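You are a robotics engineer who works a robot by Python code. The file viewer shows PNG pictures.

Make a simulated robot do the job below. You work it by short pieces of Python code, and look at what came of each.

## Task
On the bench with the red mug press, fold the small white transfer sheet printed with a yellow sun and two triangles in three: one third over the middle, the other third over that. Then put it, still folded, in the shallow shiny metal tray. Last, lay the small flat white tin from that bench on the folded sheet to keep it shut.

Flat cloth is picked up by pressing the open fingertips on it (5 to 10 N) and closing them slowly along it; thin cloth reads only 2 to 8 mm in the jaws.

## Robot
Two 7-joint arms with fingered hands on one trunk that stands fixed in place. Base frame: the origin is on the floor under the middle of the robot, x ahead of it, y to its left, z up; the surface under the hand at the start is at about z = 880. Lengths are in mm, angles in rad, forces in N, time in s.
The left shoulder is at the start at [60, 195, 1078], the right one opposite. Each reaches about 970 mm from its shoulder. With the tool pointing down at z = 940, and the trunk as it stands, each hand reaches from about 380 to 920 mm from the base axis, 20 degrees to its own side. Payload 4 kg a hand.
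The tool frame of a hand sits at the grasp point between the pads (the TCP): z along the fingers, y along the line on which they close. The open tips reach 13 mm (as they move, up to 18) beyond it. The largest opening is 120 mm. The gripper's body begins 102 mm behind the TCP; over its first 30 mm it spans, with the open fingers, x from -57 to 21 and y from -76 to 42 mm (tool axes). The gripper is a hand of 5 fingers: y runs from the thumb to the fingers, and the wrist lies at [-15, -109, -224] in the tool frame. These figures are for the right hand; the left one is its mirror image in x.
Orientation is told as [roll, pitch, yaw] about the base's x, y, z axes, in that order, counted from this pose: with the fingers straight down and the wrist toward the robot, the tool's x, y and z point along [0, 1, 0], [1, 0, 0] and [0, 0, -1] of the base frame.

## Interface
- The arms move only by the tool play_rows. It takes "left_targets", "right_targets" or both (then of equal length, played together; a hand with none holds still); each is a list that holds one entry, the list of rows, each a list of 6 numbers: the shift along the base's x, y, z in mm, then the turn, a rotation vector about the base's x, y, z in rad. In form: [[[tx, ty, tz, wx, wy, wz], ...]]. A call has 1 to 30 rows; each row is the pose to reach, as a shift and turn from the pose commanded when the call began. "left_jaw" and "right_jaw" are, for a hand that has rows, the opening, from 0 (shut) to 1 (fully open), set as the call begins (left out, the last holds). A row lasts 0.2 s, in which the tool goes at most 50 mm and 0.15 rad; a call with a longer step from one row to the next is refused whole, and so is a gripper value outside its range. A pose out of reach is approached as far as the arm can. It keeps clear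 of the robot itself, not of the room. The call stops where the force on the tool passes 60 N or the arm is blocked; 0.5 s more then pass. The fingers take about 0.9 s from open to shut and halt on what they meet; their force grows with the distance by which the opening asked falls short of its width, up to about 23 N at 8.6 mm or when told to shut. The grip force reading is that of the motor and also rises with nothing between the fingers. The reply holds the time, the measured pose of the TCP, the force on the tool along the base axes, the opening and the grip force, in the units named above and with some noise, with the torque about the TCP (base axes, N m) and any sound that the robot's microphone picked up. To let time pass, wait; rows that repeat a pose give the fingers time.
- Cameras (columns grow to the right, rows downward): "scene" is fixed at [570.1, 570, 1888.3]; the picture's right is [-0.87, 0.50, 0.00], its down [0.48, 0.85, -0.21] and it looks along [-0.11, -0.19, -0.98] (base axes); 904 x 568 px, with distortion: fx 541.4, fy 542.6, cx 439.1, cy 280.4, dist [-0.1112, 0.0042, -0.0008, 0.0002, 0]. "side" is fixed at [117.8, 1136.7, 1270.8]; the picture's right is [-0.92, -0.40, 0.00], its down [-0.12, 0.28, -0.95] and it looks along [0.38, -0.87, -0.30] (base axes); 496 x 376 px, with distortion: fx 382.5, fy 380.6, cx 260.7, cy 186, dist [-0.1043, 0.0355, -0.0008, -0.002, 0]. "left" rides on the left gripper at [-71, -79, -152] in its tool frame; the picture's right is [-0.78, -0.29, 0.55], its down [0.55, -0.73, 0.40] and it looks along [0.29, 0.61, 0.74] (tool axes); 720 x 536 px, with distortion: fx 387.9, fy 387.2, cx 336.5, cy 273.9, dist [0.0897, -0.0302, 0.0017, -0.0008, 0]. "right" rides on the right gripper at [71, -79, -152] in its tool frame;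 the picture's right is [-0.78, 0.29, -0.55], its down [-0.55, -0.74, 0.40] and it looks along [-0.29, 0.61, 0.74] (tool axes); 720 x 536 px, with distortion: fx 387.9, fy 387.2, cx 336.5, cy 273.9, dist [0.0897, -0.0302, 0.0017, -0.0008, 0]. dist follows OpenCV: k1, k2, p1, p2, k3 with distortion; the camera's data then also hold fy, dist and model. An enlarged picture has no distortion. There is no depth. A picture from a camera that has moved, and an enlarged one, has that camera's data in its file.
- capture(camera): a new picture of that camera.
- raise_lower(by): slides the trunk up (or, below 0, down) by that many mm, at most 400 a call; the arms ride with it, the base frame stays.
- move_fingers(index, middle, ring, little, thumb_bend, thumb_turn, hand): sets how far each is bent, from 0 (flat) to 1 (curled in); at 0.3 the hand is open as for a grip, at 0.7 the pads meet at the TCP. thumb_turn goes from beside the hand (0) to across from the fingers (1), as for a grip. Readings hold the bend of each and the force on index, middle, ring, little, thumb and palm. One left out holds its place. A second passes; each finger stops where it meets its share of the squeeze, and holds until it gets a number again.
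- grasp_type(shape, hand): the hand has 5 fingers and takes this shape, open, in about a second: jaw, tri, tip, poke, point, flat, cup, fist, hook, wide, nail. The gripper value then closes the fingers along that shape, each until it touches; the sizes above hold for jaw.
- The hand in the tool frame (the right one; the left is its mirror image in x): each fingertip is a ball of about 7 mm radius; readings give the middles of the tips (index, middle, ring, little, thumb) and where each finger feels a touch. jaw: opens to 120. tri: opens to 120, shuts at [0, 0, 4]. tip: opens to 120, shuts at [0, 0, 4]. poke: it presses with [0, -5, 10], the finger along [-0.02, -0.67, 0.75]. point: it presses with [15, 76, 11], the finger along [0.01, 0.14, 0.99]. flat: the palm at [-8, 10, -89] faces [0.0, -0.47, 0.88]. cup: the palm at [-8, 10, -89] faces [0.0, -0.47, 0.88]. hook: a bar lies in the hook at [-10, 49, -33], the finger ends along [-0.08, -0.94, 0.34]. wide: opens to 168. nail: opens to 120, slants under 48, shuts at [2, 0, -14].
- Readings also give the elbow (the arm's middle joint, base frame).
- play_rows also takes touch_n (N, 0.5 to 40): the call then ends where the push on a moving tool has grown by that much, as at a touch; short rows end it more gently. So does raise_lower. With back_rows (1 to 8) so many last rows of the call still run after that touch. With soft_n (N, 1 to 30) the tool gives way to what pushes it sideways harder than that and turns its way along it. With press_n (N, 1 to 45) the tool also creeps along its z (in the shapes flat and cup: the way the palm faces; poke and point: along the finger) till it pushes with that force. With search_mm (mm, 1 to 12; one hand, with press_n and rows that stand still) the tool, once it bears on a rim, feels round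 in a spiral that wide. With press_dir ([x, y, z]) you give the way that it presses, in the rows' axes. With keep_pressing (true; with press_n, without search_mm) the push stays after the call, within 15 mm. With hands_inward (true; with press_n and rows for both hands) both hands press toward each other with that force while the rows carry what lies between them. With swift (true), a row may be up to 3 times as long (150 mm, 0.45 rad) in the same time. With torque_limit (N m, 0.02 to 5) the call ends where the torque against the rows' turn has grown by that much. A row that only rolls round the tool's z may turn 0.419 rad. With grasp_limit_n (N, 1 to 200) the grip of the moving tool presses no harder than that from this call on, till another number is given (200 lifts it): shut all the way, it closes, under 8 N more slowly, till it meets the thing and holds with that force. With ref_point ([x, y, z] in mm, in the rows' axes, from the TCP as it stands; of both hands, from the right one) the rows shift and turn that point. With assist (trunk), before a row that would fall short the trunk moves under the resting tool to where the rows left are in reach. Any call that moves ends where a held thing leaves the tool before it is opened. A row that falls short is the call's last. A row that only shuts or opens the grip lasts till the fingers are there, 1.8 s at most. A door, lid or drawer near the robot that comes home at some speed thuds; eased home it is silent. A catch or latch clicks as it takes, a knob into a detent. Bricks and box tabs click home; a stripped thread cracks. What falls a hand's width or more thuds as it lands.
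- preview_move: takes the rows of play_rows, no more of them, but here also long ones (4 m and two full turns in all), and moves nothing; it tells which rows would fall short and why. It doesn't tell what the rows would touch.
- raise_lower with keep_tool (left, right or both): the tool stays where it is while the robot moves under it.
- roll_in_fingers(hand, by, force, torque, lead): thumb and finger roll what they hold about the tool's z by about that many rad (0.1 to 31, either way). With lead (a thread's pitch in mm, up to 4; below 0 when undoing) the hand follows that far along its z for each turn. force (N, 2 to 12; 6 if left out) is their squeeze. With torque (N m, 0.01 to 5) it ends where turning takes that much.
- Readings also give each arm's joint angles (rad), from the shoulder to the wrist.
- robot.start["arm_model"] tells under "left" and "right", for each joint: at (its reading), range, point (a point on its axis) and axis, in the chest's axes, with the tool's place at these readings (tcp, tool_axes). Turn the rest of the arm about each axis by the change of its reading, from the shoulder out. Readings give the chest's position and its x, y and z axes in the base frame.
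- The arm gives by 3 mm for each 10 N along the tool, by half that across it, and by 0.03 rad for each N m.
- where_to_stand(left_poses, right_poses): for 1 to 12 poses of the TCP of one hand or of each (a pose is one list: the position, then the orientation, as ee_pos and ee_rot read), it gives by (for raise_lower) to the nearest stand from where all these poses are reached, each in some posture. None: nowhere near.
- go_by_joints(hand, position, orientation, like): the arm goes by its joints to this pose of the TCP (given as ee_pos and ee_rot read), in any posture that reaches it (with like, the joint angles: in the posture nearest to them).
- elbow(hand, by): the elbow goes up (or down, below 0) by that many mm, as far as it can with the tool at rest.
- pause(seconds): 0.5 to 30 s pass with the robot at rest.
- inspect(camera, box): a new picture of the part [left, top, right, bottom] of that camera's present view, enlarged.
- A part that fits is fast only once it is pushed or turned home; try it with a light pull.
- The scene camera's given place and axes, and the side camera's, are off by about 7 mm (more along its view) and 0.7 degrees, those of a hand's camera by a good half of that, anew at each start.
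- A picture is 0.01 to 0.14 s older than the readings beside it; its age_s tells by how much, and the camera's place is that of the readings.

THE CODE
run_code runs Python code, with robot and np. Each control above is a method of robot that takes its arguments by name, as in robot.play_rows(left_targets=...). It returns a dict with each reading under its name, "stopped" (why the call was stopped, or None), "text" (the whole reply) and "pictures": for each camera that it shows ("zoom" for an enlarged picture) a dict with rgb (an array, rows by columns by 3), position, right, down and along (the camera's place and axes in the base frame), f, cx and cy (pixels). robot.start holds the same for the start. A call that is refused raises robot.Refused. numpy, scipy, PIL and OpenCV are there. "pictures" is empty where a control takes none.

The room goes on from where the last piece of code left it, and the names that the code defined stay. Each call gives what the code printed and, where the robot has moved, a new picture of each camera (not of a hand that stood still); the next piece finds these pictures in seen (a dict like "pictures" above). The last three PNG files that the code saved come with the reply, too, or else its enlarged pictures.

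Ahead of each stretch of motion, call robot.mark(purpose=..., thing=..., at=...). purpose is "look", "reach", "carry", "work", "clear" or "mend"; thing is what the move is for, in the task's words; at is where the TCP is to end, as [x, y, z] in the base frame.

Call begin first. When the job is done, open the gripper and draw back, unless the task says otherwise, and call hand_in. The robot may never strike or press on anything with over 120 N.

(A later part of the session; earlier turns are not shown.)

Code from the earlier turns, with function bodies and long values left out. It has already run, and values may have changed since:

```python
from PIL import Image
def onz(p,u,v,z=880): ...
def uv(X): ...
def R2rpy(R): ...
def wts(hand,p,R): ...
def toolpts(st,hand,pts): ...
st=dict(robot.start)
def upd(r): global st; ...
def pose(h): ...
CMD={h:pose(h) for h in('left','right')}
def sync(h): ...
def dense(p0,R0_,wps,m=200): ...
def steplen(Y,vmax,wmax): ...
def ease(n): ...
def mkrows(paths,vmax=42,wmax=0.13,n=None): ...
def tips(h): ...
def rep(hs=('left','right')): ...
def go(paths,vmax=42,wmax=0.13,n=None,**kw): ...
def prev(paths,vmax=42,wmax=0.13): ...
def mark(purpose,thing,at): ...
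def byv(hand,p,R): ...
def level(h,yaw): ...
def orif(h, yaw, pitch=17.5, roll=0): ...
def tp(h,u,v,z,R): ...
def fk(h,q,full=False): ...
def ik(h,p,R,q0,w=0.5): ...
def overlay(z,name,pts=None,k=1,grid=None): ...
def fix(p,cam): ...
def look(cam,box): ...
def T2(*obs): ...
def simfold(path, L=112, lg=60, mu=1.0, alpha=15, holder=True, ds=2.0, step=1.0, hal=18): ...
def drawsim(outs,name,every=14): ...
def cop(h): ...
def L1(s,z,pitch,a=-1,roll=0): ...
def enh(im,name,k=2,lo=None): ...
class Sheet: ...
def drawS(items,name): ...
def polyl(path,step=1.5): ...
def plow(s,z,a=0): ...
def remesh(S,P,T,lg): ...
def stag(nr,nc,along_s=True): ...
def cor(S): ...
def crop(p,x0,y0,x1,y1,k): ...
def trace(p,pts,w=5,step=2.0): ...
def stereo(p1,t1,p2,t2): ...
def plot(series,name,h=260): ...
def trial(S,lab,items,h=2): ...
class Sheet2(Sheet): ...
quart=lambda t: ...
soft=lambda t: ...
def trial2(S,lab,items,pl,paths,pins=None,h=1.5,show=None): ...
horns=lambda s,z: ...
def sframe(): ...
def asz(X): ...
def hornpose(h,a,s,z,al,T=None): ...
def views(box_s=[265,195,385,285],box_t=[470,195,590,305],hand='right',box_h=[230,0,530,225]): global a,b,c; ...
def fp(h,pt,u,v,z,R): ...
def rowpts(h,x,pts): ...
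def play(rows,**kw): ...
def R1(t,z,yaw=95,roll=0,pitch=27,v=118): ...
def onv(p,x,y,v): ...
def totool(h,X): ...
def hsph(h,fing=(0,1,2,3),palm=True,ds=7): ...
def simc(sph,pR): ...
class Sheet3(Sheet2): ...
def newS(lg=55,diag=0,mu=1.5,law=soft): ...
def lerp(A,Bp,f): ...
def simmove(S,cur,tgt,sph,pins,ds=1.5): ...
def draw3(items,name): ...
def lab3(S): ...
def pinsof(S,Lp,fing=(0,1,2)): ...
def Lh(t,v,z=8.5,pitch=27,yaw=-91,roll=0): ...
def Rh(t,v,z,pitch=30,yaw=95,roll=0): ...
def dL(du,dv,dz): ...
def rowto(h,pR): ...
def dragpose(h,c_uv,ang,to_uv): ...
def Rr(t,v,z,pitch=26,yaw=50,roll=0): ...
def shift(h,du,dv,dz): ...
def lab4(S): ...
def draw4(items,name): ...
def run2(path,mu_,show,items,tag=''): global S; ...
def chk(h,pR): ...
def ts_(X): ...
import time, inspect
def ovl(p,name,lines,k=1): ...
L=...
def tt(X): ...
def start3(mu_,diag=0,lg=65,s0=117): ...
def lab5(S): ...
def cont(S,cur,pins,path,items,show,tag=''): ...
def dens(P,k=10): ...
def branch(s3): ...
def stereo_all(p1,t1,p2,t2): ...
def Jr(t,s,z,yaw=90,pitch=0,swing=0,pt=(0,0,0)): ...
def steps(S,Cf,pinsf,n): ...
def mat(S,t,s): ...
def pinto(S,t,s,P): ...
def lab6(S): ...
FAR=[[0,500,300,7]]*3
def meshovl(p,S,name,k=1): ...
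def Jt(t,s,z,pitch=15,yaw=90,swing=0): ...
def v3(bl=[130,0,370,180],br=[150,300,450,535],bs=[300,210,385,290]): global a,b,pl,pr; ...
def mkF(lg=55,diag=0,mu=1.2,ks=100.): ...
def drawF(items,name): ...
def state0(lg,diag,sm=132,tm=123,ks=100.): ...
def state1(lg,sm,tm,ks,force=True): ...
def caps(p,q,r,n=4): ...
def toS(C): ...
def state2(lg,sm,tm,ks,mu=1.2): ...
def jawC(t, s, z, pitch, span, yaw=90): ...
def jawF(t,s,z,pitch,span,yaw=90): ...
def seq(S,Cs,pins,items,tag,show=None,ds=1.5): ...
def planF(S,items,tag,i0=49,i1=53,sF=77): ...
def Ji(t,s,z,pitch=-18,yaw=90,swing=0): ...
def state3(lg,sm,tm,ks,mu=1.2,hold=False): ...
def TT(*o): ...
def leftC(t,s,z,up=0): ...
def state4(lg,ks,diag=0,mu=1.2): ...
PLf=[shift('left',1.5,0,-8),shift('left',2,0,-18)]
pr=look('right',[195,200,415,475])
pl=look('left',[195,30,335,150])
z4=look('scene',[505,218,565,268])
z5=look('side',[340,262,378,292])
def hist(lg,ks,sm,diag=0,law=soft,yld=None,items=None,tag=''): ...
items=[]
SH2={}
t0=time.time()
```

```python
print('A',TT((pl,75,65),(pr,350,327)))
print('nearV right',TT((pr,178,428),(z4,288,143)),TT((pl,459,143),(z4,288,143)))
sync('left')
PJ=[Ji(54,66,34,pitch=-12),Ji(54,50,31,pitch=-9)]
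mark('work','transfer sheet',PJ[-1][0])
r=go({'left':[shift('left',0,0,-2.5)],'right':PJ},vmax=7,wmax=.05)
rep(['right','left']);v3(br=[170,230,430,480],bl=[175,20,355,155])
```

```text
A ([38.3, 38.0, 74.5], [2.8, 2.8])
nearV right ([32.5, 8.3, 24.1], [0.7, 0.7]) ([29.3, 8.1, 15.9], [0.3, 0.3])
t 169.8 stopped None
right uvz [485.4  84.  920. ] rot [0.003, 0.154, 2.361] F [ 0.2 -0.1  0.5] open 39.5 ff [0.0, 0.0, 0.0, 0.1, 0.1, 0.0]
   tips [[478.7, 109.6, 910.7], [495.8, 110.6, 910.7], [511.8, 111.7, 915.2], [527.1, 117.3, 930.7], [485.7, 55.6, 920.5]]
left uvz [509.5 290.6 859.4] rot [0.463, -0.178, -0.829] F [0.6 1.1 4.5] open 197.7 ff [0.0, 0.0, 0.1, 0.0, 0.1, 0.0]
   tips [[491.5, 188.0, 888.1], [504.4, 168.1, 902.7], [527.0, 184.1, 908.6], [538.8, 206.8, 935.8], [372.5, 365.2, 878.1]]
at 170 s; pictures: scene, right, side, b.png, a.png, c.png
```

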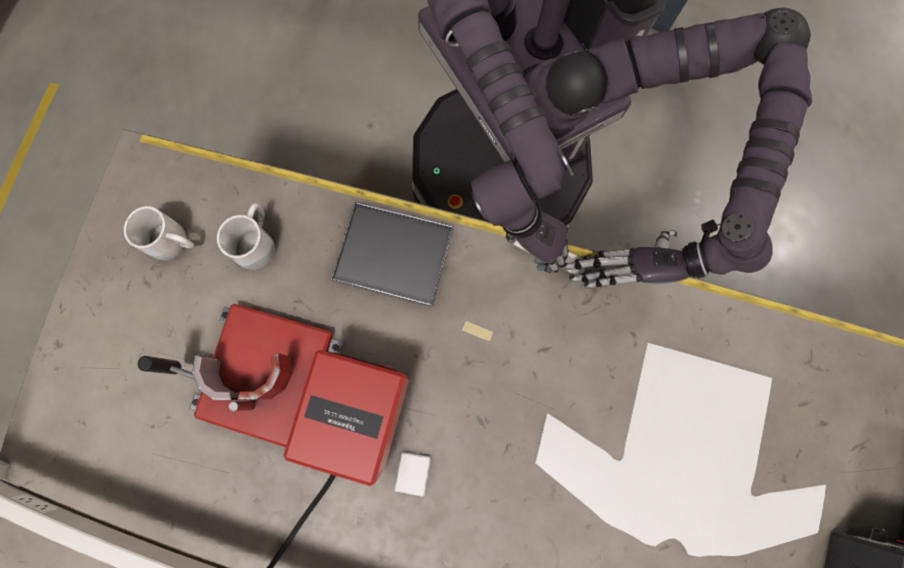

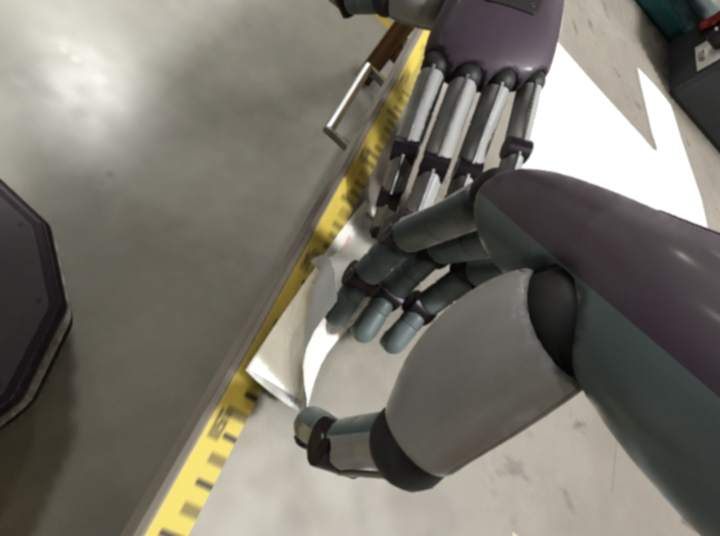

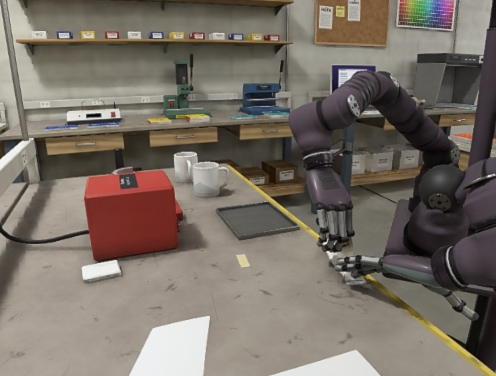

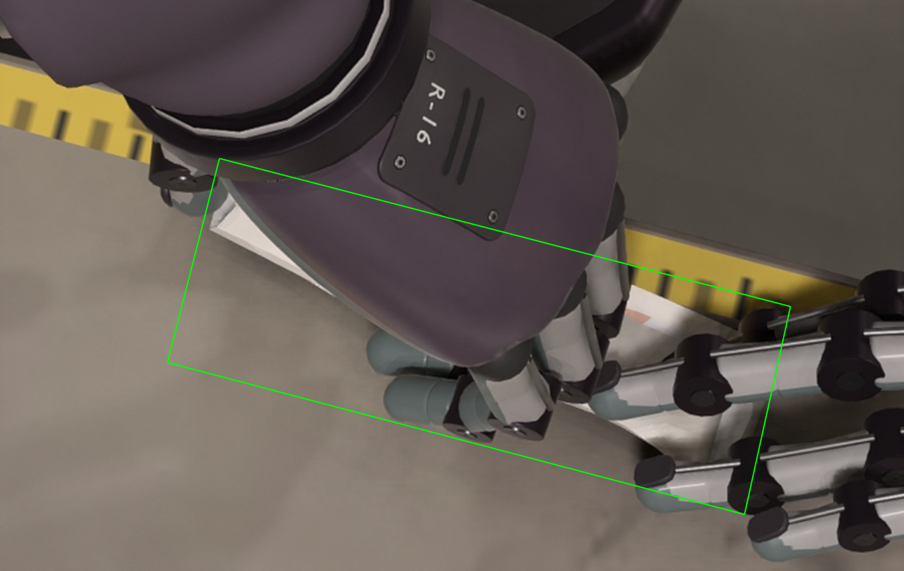

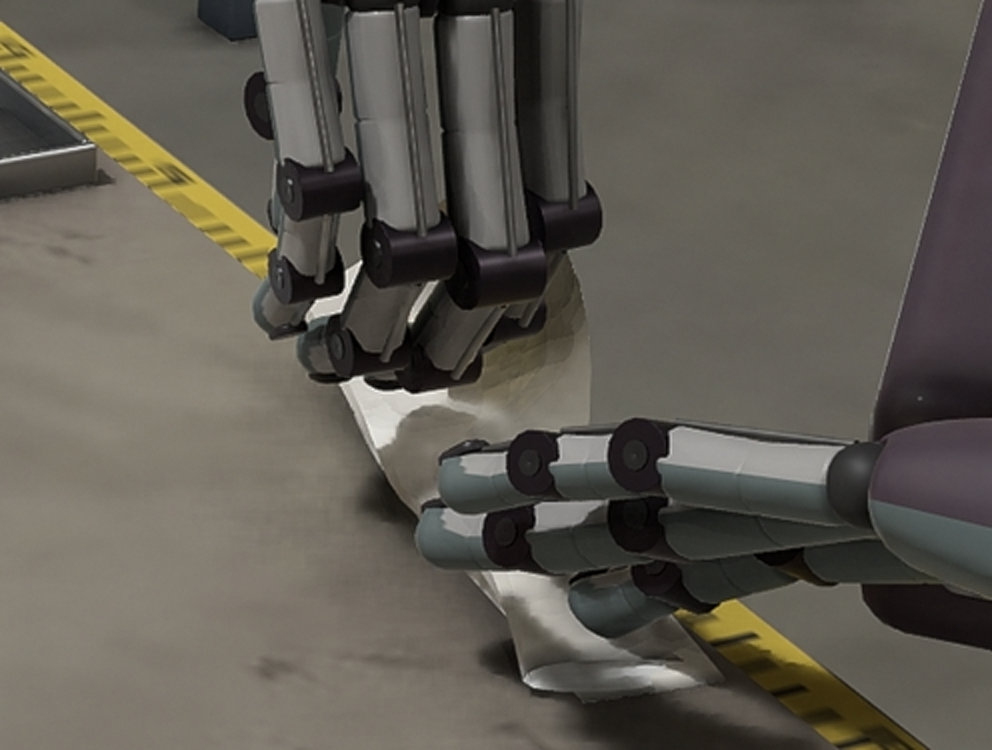

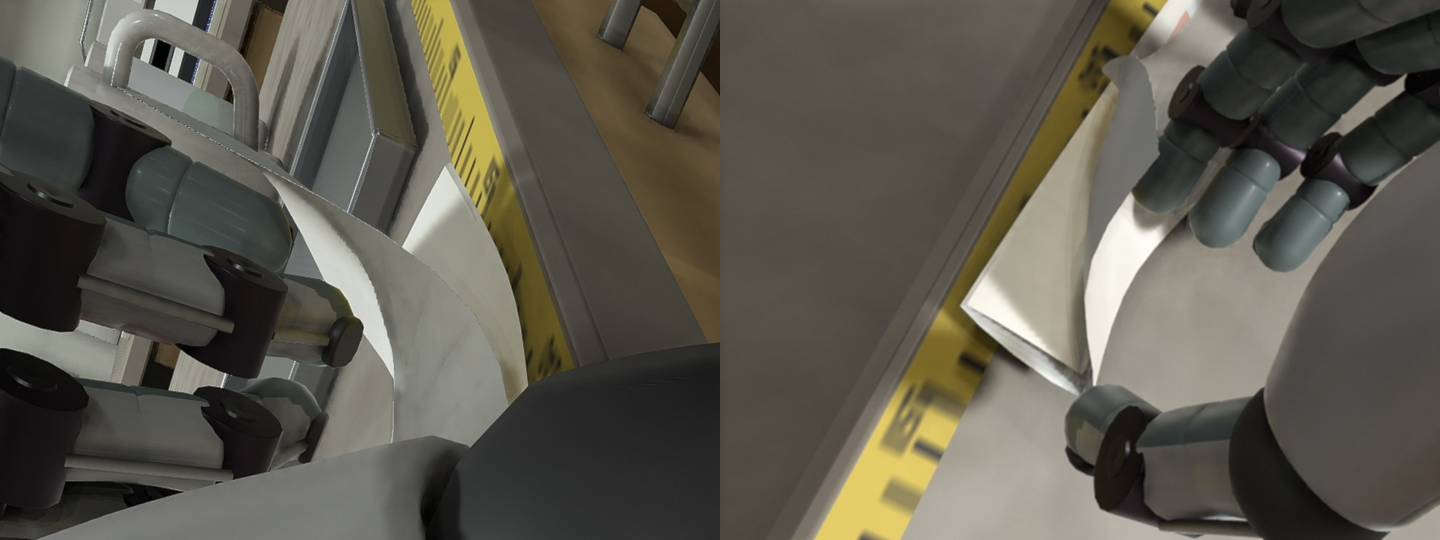

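```python
pl=look('left',[180,25,330,140]);overlay(pl,'c.png',pts=[])
pr=look('right',[235,235,395,420]);overlay(pr,'a.png',pts=[])
z5=look('side',[318,212,368,262]);overlay(z5,'b.png',pts=[],k=2)
```

```text
at 170 s; pictures: c.png, a.png, b.png
```

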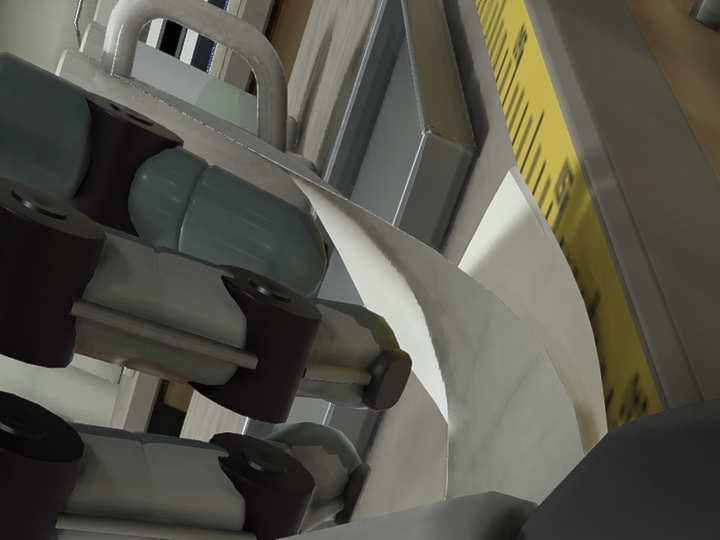

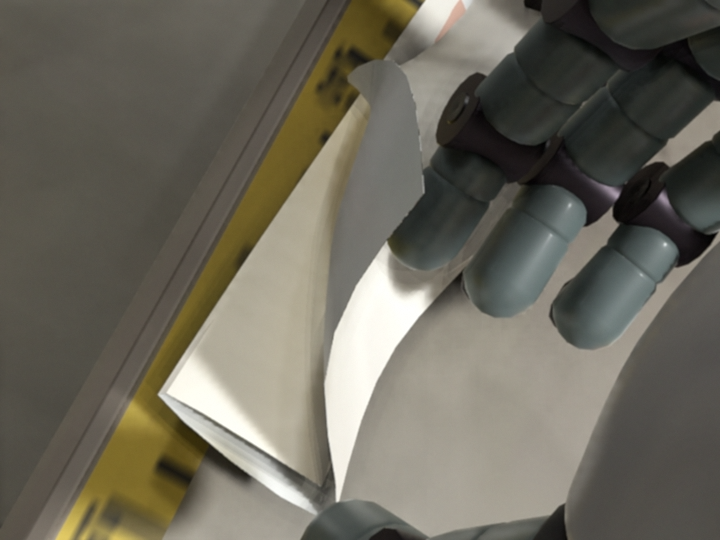

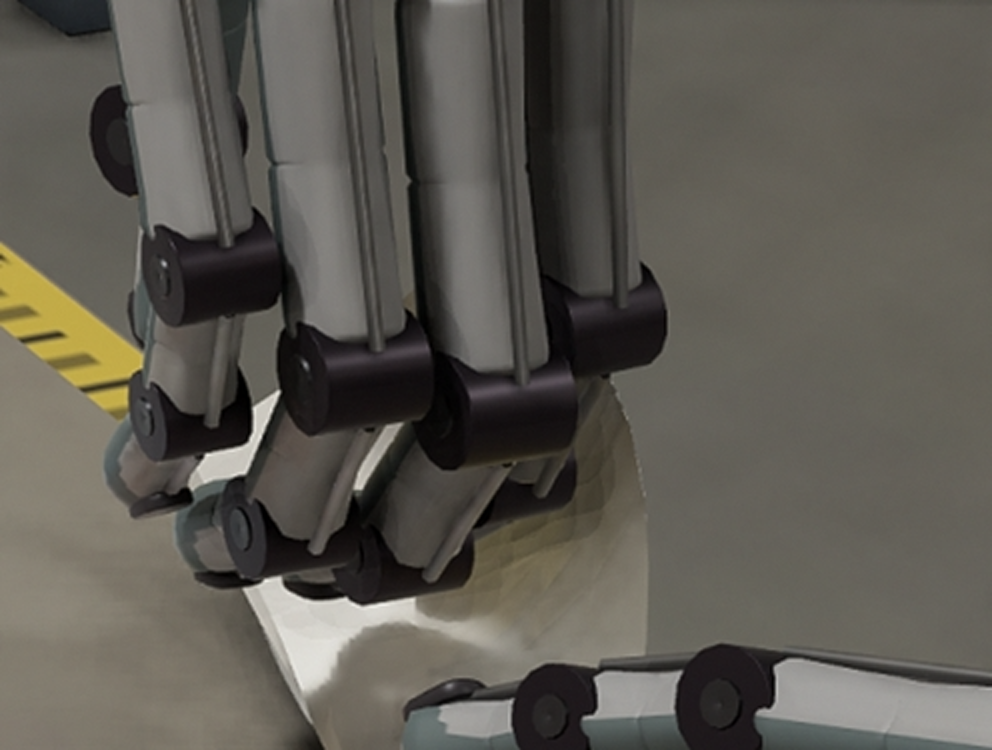

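```python
print('A',TT((pl,85,85),(pr,424,190)))
print('nearV right',TT((pr,159,393),(pl,514,167)))
te=np.array([(424,190),(421,140),(412,95),(400,68),(385,60),(365,63),(348,75)],float)
tl=np.array([(85,85),(150,112),(220,140),(290,170),(350,200),(410,235),(470,278),(520,325),(560,375),(582,440)],float)
stereo_all(pr,te,pl,dens(tl))
PG=[Jr(56,25,75,80,-6),Jr(44,38,100,45,-4),Jr(38,42,92,28,-3),Jr(38,42,61,28,-3)]
PP=[Jr(42,32,50,38,15),Jr(43,20,36,48,35),Jr(41,15,22,55,50)]
prev({'right':PG});prev({'right':PG+PP})
for p_ in PG+PP: print(chk('right',p_))
```

```text
A ([38.1, 34.6, 75.9], [0.4, 0.4])
nearV right ([31.3, 7.6, 15.7], [2.7, 2.7])
[424. 190.] []
[421. 140.] [[35.8, 41.9, 74.0]]
[412.  95.] [[33.4, 50.0, 68.9]]
[400.  68.] [[31.6, 55.9, 63.6]]
[385.  60.] [[30.5, 58.9, 58.2]]
[365.  63.] [[29.8, 60.8, 51.0]]
[348.  75.] [[29.9, 60.9, 44.6], [39.3, 83.0, 6.9]]
12 every row is in reach
right fingertips at the last pose, as now bent (base frame): [[258.0, 428.0, 936.0], [274.0, 424.0, 936.0], [290.0, 420.0, 941.0], [305.0, 419.0, 956.0], [248.0, 374.0, 940.0]]
20 every row is in reach
right fingertips at the last pose, as now bent (base frame): [[267.0, 404.0, 921.0], [284.0, 407.0, 922.0], [300.0, 406.0, 925.0], [317.0, 399.0, 937.0], [280.0, 369.0, 879.0]]
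[[480, 112, 67], [497, 110, 67], [513, 108, 72], [529, 110, 87], [477, 57, 74], [401, 36, 234], [482, -1, 309], [493, 103, 162]]
[[484, 121, 93], [497, 110, 93], [509, 99, 98], [522, 91, 114], [450, 78, 98], [372, 100, 257], [415, 22, 331], [487, 104, 188]]
[[484, 120, 85], [493, 106, 85], [501, 92, 90], [512, 80, 106], [439, 89, 90], [368, 131, 248], [385, 43, 321], [481, 102, 180]]
[[484, 120, 54], [493, 106, 54], [501, 92, 59], [512, 80, 75], [439, 89, 59], [368, 131, 217], [385, 43, 290], [481, 102, 149]]
[[485, 114, 52], [497, 101, 52], [506, 88, 57], [514, 75, 73], [448, 76, 39], [333, 77, 176], [349, -20, 238], [462, 77, 139]]
[[481, 103, 47], [494, 92, 48], [504, 79, 52], [511, 64, 67], [455, 64, 17], [315, 15, 115], [334, -92, 157], [446, 43, 115]]
[[474, 96, 39], [488, 87, 40], [499, 75, 43], [506, 57, 56], [459, 63, -2], [313, -21, 59], [341, -132, 82], [438, 20, 87]]
at 170 s; pictures: scene, side
```

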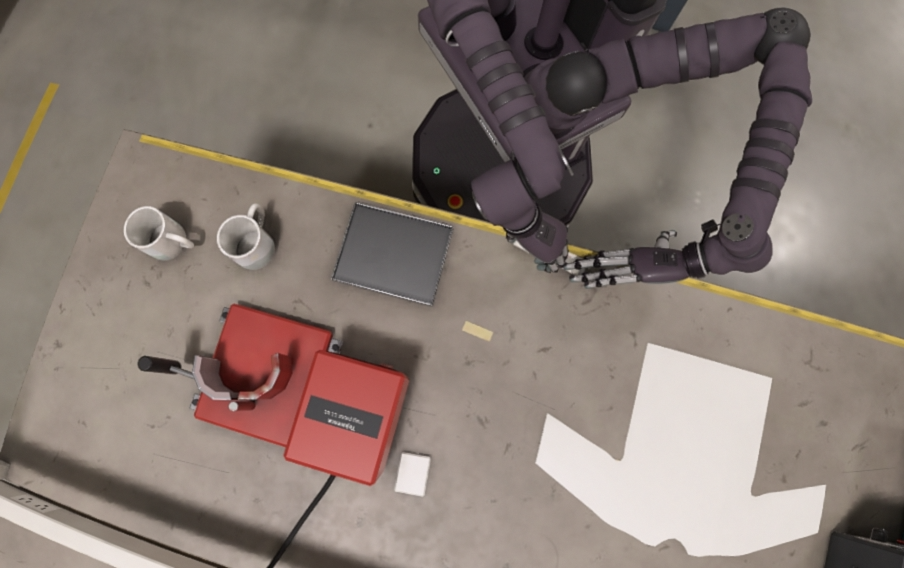

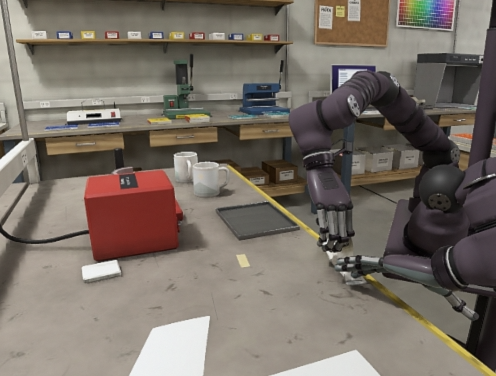

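```python
PG=[Jr(62,24,72,84,-7),Jr(52,32,103,55,-4),Jr(39,40,99,28,-3)]
mark('reach','transfer sheet',PG[-1][0])
r=go({'right':PG},vmax=25,wmax=.12)
rep(['right','left'])
b=look('scene',[495,215,595,290]);ovl(b,'b.png',L)
a=look('side',[300,200,385,290]);overlay(a,'a.png',k=2,pts=[])
pr=look('right',[230,240,480,480]);overlay(pr,'c.png',pts=[])
```

```text
t 172.8 stopped None
right uvz [465.1 102.  980.4] rot [-0.002, 0.047, 1.277] F [-0.4 -0.4  0.2] open 39.5 ff [0.0, 0.1, 0.0, 0.0, 0.1, 0.0]
   tips [[485.4, 120.3, 973.8], [494.3, 105.6, 974.0], [502.3, 91.8, 978.7], [512.9, 80.1, 994.8], [440.3, 88.5, 977.8]]
left uvz [509.1 290.9 859.3] rot [0.463, -0.176, -0.829] F [-0.3 -0.3  4.2] open 197.8 ff [0.0, 0.0, 0.0, 0.0, 0.0, 0.0]
   tips [[491.2, 188.3, 887.8], [504.0, 168.9, 903.9], [526.6, 184.4, 908.3], [538.4, 207.0, 935.5], [372.1, 365.5, 878.1]]
at 173 s; pictures: scene, right, side, b.png, a.png, c.png
```

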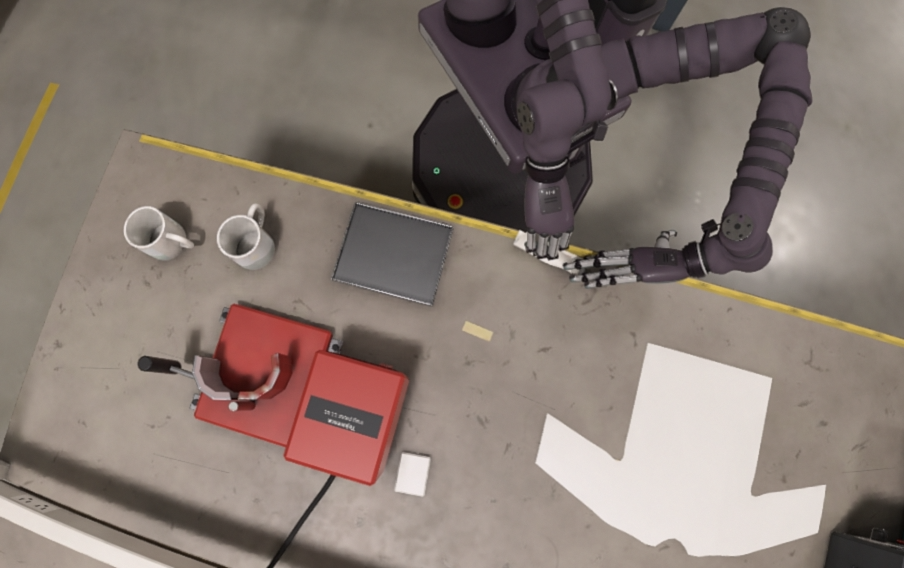

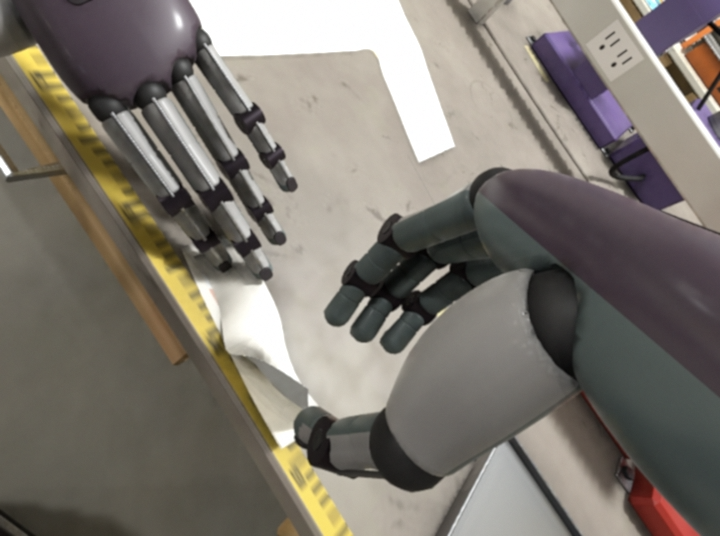

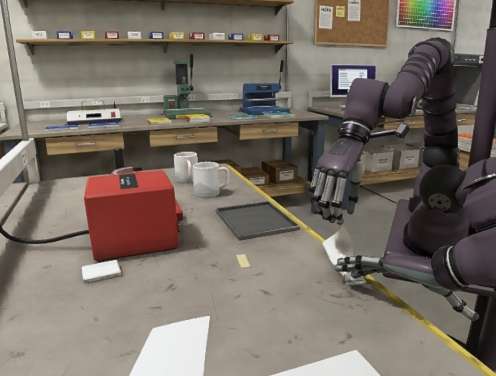

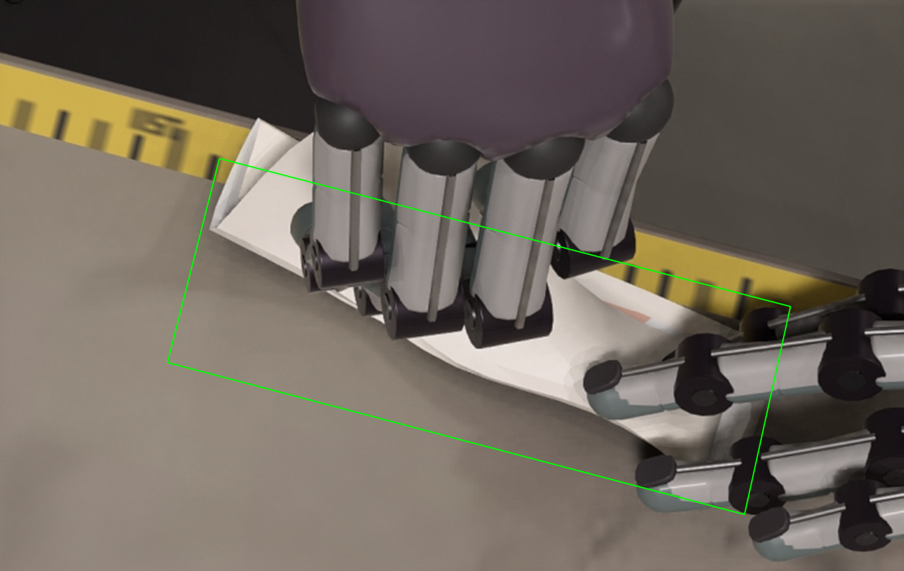

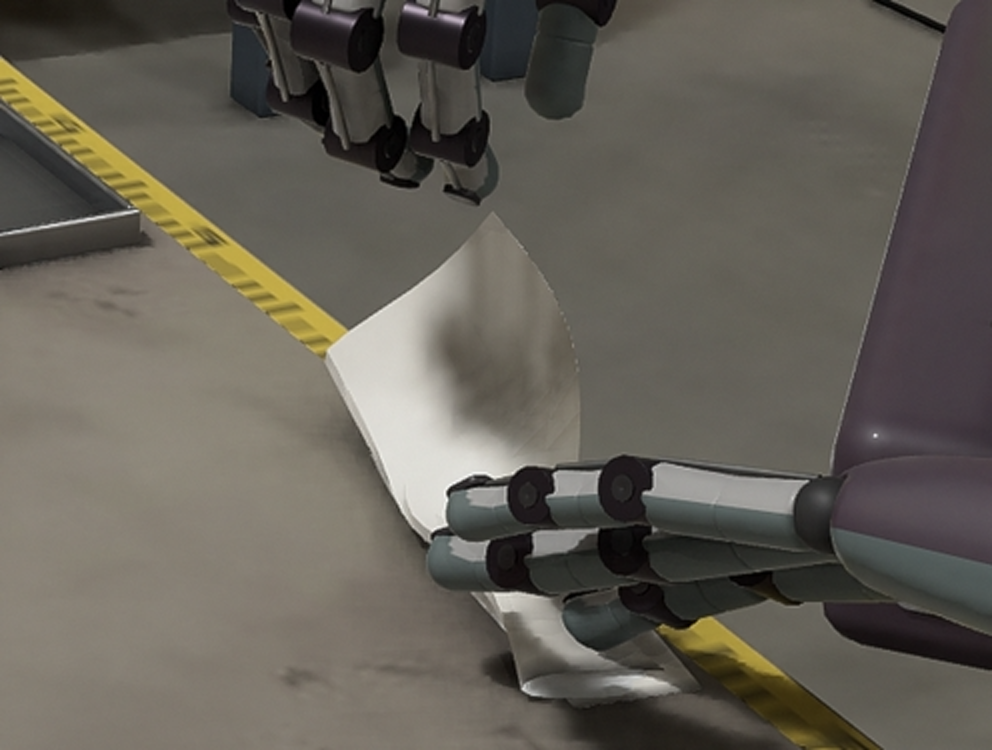

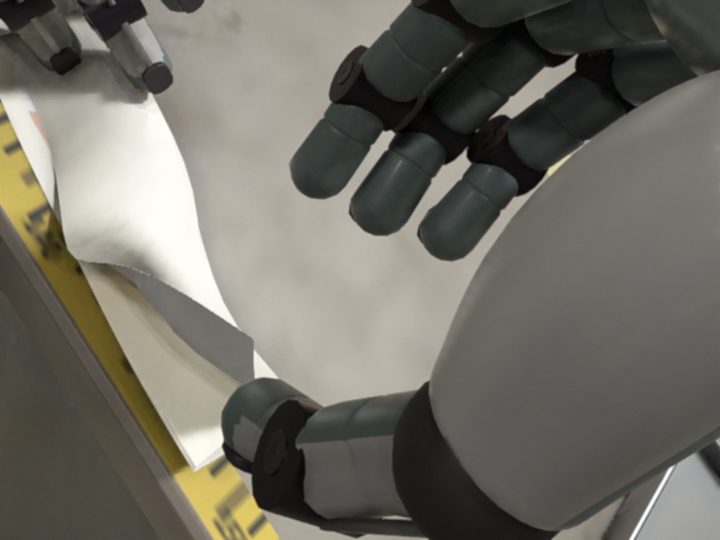

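```python
print('A',TT((pr,253,340),(a,493/2,213/2)))
pl=look('left',[180,25,330,140]);overlay(pl,'c.png',pts=[])
te=trace(pr,[(250,337),(215,312),(175,286),(135,269),(100,264),(76,259),(65,235),(60,200),(57,165)],w=3)
tz=trace(a,np.array([(495,216),(525,250),(552,288),(570,330),(579,380),(580,430),(579,455)])/2,w=2,step=1)
stereo_all(pr,te[::10],a,tz)
print('side edge');stereo_all(pr,np.array([(253,350),(254,365),(255,378)]),a,dens(np.array([(493,213),(465,245),(425,280),(380,310),(326,352)])/2))
print('V right',TT((a,326/2,356/2),(b,212,228)),'nearV R',TT((pr,194,469),(b,258,119)))
print('nearV mid',[ts_(uv(onz(b,*q,882))).tolist() for q in [(605,277),(670,305),(735,335)]], 'left',ts_(uv(onz(a,698/2,688/2,881))),ts_(uv(onz(a,585/2,706/2,881))))
```

```text
A ([35.2, 33.2, 71.5], [3.8, 3.8])
[250.4 336.5] []
[233.8 325.2] []
[216.8 314.6] [[34.6, 40.1, 71.0]]
[200.1 303.6] [[33.6, 44.1, 68.8]]
[183.2 293. ] [[32.7, 48.1, 66.3]]
[165.8 283.7] [[31.7, 51.9, 63.5]]
[147.9 274.4] [[30.5, 55.9, 60.6]]
[129.5 267.5] [[29.5, 59.5, 56.4]]
[109.7 263.5] [[28.1, 62.7, 51.3]]
[ 88.8 261.7] [[26.9, 65.7, 44.2]]
[ 72.8 255.6] [[27.2, 69.1, 37.0]]
[ 63.5 235.8] [[30.0, 74.7, 31.8]]
[ 60.8 216. ] [[33.0, 79.5, 29.6]]
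[ 58. 196.] [[36.6, 84.6, 26.5]]
[ 55.6 176.1] []
side edge
[253 350] [[52.1, 22.3, 42.6]]
[254 365] [[51.6, 18.5, 39.5]]
[255 378] [[51.2, 15.0, 36.7]]
V right ([60.8, 2.1, 18.3], [0.9, 0.9]) nearV R ([30.8, 4.9, 20.3], [1.3, 1.3])
nearV mid [[42.7, 102.7, 2.0], [45.6, 120.3, 2.0], [49.0, 137.9, 2.0]] left [ 47.6 151.8   1. ] [ 76.1 148.7   1. ]
at 173 s; pictures: c.png
```

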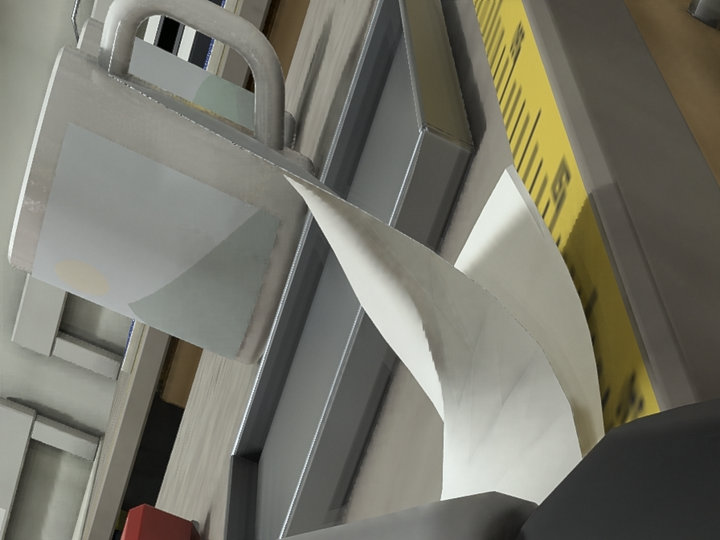

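```python
PG=[Jr(38,40,80,26,0),Jr(38,40,60,25,3)]
mark('reach','transfer sheet',PG[-1][0])
r=go({'right':PG},vmax=14)
r=play({'right':np.zeros((3,6))},right_jaw=0.0,grasp_limit_n=9)
rep(['right','left']);print(st['right_fingertips'],st['right_gripper_force'])
a=look('side',[300,200,385,290]);overlay(a,'a.png',k=2,pts=[])
pr=look('right',[230,260,480,480]);overlay(pr,'b.png',pts=[])
pl=look('left',[160,15,330,145]);overlay(pl,'c.png',pts=[])
```

```text
t 176.3 stopped None
right uvz [464.  101.7 940.6] rot [0.002, -0.055, 1.224] F [ 0.4  0.6 -0.1] open 0.0 ff [0.0, 0.0, 0.1, 0.0, 0.0, 0.0]
   tips [[464.6, 108.6, 934.7], [470.0, 91.6, 935.3], [475.6, 78.1, 940.5], [483.3, 63.9, 955.4], [456.2, 98.1, 934.9]]
left uvz [508.3 290.3 859.8] rot [0.463, -0.175, -0.834] F [0.6 0.1 4. ] open 197.9 ff [0.0, 0.1, 0.0, 0.1, 0.0, 0.0]
   tips [[489.8, 187.8, 888.2], [502.6, 168.4, 904.3], [525.3, 183.7, 908.7], [537.1, 206.2, 935.9], [371.7, 365.6, 878.7]]
[[6.0, 3.2, 6.1], [-11.7, 0.9, 5.3], [-26.3, 0.5, 0.1], [-42.4, 2.2, -14.8], [0.1, -8.9, 5.2]] 9.2
at 176 s; pictures: scene, right, side, a.png, b.png, c.png
```

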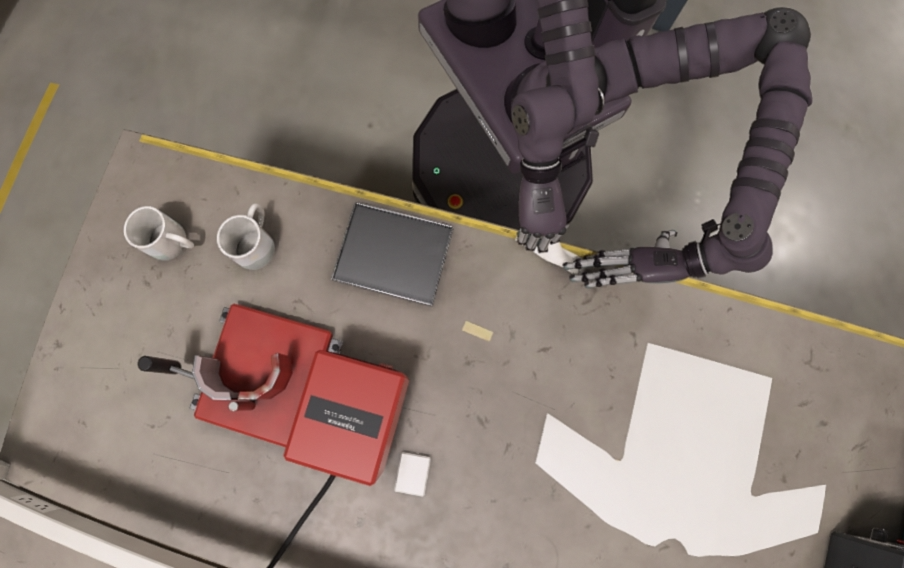

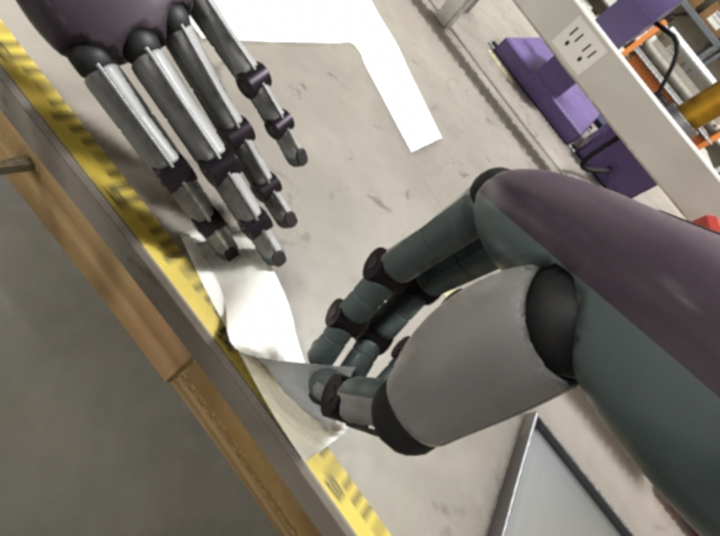

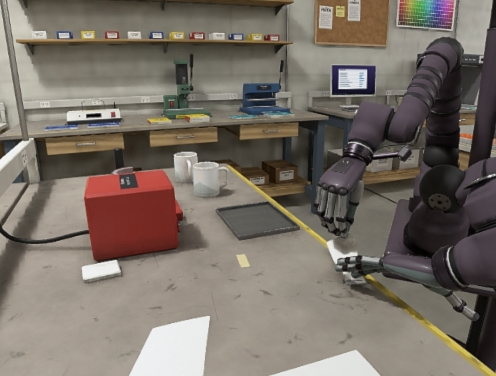

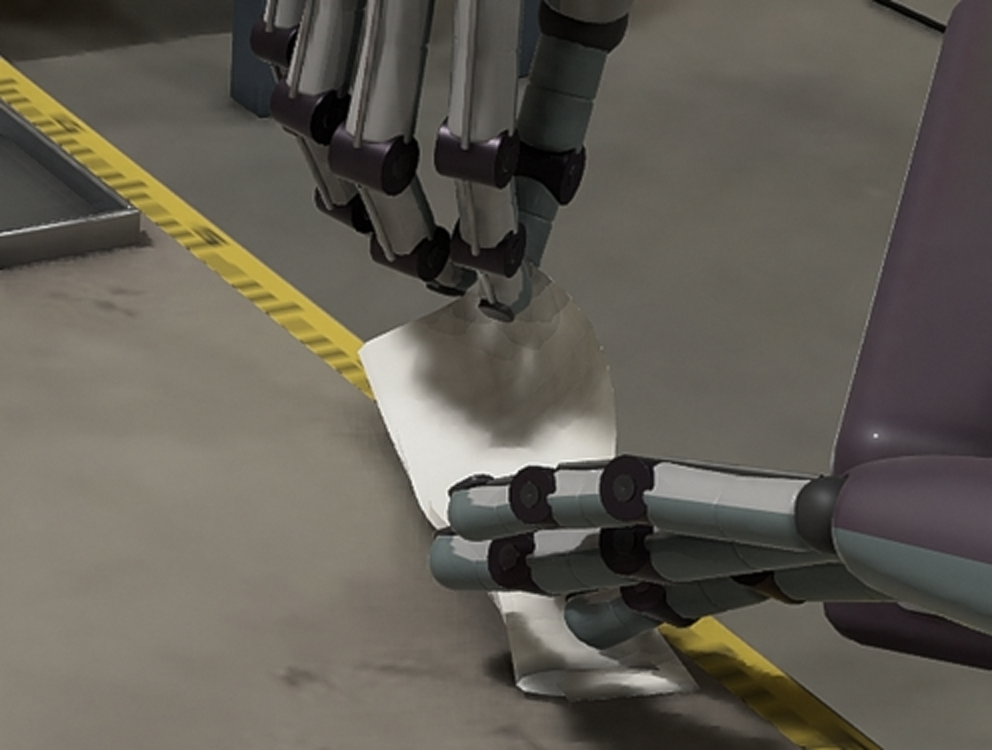

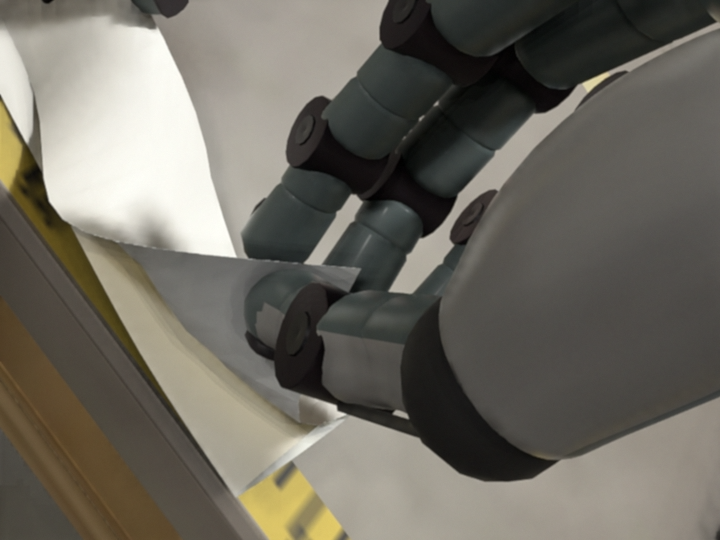

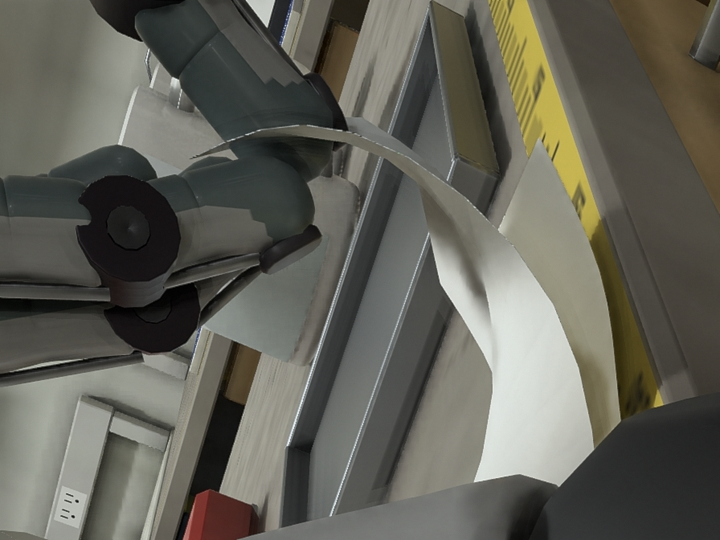

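```python
GP=np.array([0,-3,5.5])
def Jg(t,s,z,yaw,pitch,swing=0): return Jr(t,s,z,yaw,pitch,swing,GP)
sync('right');print(ts_(uv(CMD['right'][0]+CMD['right'][1]@GP)))
PP=[Jg(42,31,50,34,17),Jg(46,22,42,43,31)]
mark('work','transfer sheet',PP[-1][0])
r=go({'right':PP},vmax=9,wmax=.09)
rep(['right','left'])
def v4(bs=[300,200,385,290],bl=[160,15,330,145]):
    global a,b,pl,pr
    b=look('scene',[495,215,595,290]);ovl(b,'b.png',L)
    a=look('side',bs);overlay(a,'a.png',k=2,pts=[])
    pl=look('left',bl);pr=look('right',[170,200,470,500])
    Image.fromarray(np.concatenate([pl['rgb'][:536],pr['rgb'][:536]],1)).save('c.png')
v4()
```

```text
[35.6 40.5 54.9]
t 178.6 stopped None
right uvz [471.8  81.6 928.6] rot [-0.002, -0.542, 1.531] F [0.3 0.4 0.2] open 0.0 ff [0.0, 0.1, 0.0, 0.0, 0.0, 0.0]
   tips [[471.9, 91.5, 924.5], [481.4, 76.6, 924.1], [490.0, 62.6, 928.8], [496.3, 46.5, 942.5], [467.2, 78.8, 919.1]]
left uvz [508.5 289.8 859.5] rot [0.464, -0.175, -0.831] F [-1.8 -0.8  4.7] open 197.9 ff [0.1, 0.0, 0.1, 0.1, 0.0, 0.1]
   tips [[488.6, 186.7, 888.6], [505.5, 167.4, 903.5], [525.8, 183.2, 908.4], [537.5, 205.8, 935.7], [371.6, 364.7, 878.3]]
at 179 s; pictures: scene, right, side, b.png, a.png, c.png
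```

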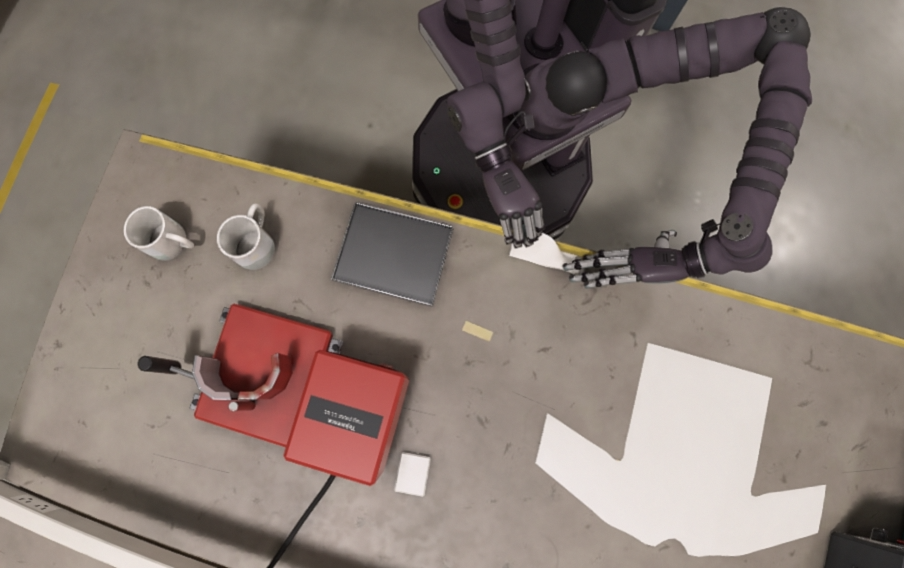

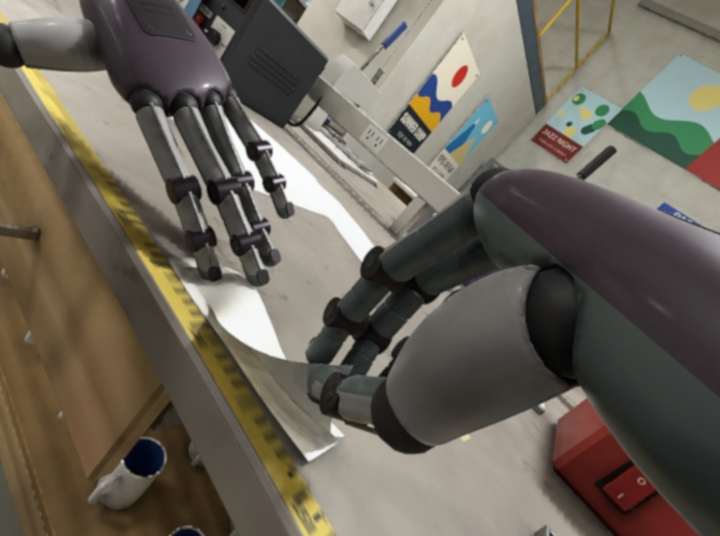

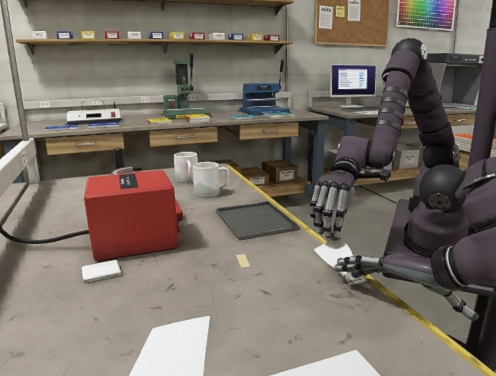

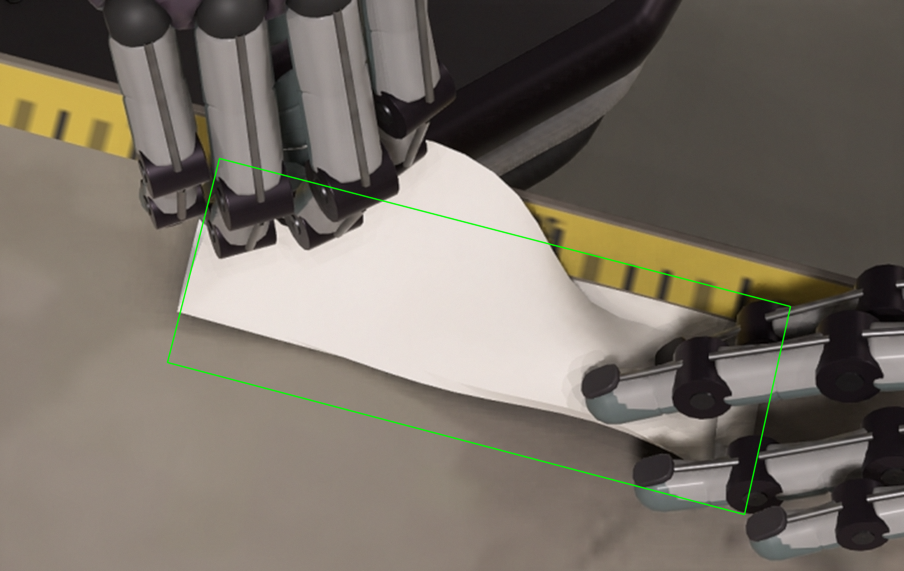

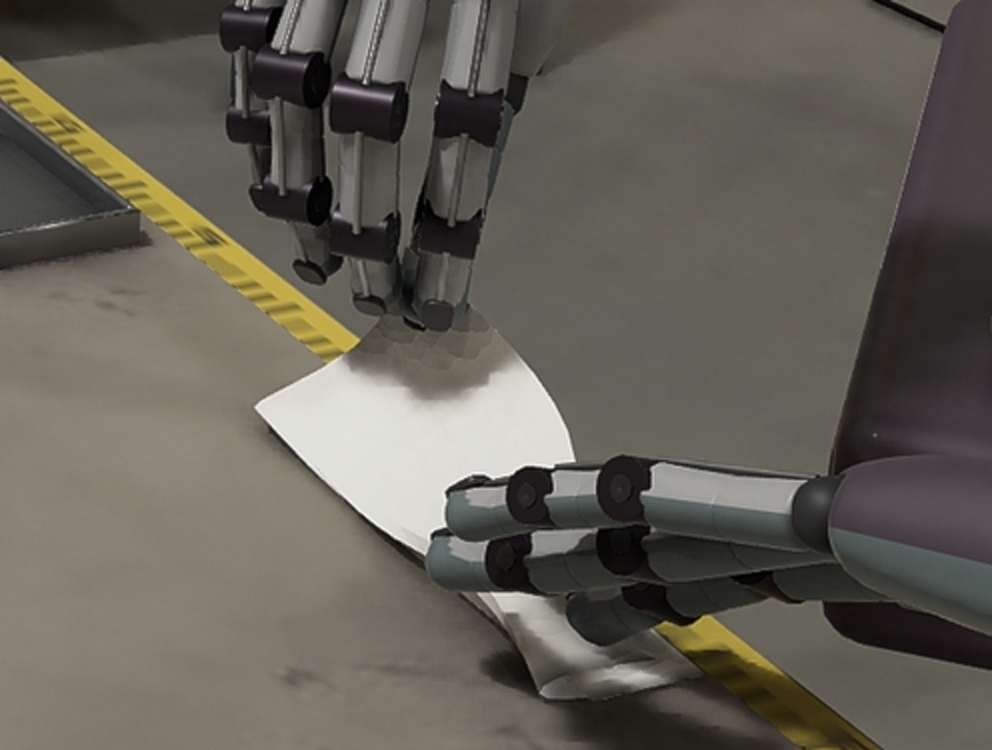

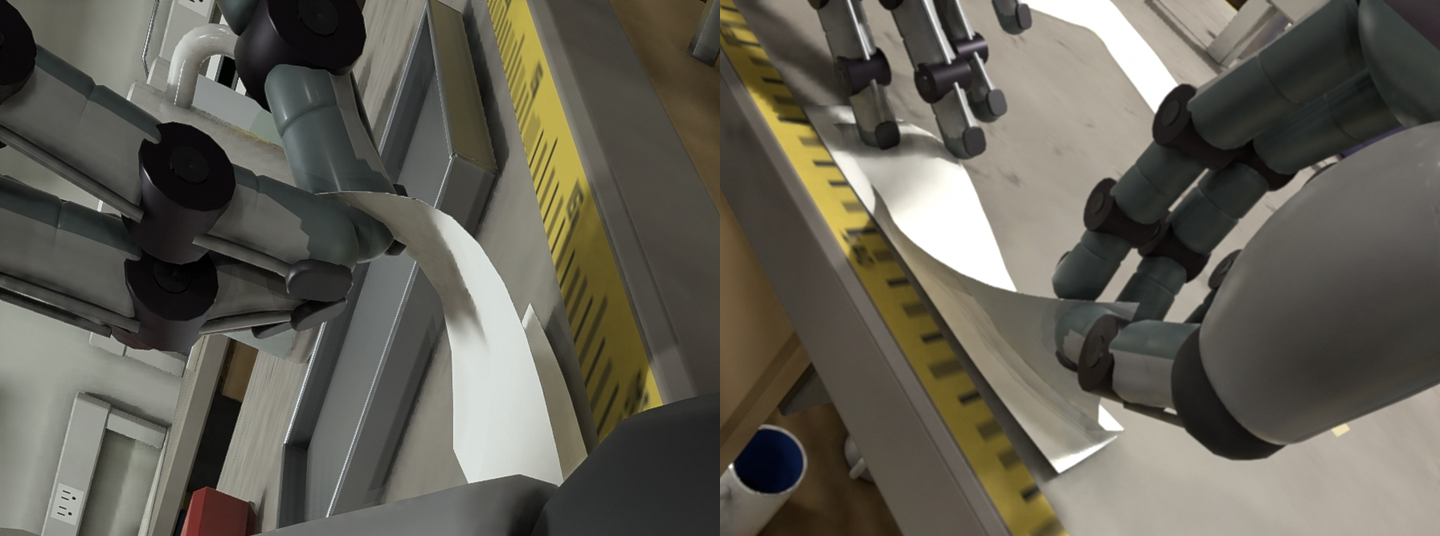

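```python
PP=[Jg(47,15,39,49,40),Jg(48,8,36,54,46)]
mark('work','transfer sheet',PP[-1][0])
r=go({'right':PP},vmax=4,wmax=.06,touch_n=2.5)
rep(['right','left']);print(ts_(uv(pose('right')[0]+pose('right')[1]@GP)))
v4()
```

```text
t 180.8 stopped None
right uvz [472.9  65.6 922.4] rot [0.001, -0.803, 1.721] F [ 1.4  2.4 -0.4] open 0.0 ff [0.1, 0.0, 0.0, 0.0, 0.1, 0.0]
   tips [[471.7, 77.4, 921.3], [483.9, 63.4, 918.9], [494.3, 50.4, 922.7], [501.7, 33.1, 934.2], [470.3, 65.3, 913.5]]
left uvz [508.7 289.6 859.9] rot [0.465, -0.175, -0.834] F [-1.3 -1.6  4.3] open 198.2 ff [0.0, 0.1, 0.1, 0.0, 0.0, 0.0]
   tips [[487.8, 186.3, 890.0], [503.4, 167.9, 903.5], [525.6, 183.0, 908.8], [537.4, 205.5, 936.1], [372.0, 364.8, 878.5]]
[48.   7.1 36.4]
at 181 s; pictures: scene, right, side, b.png, a.png, c.png
```

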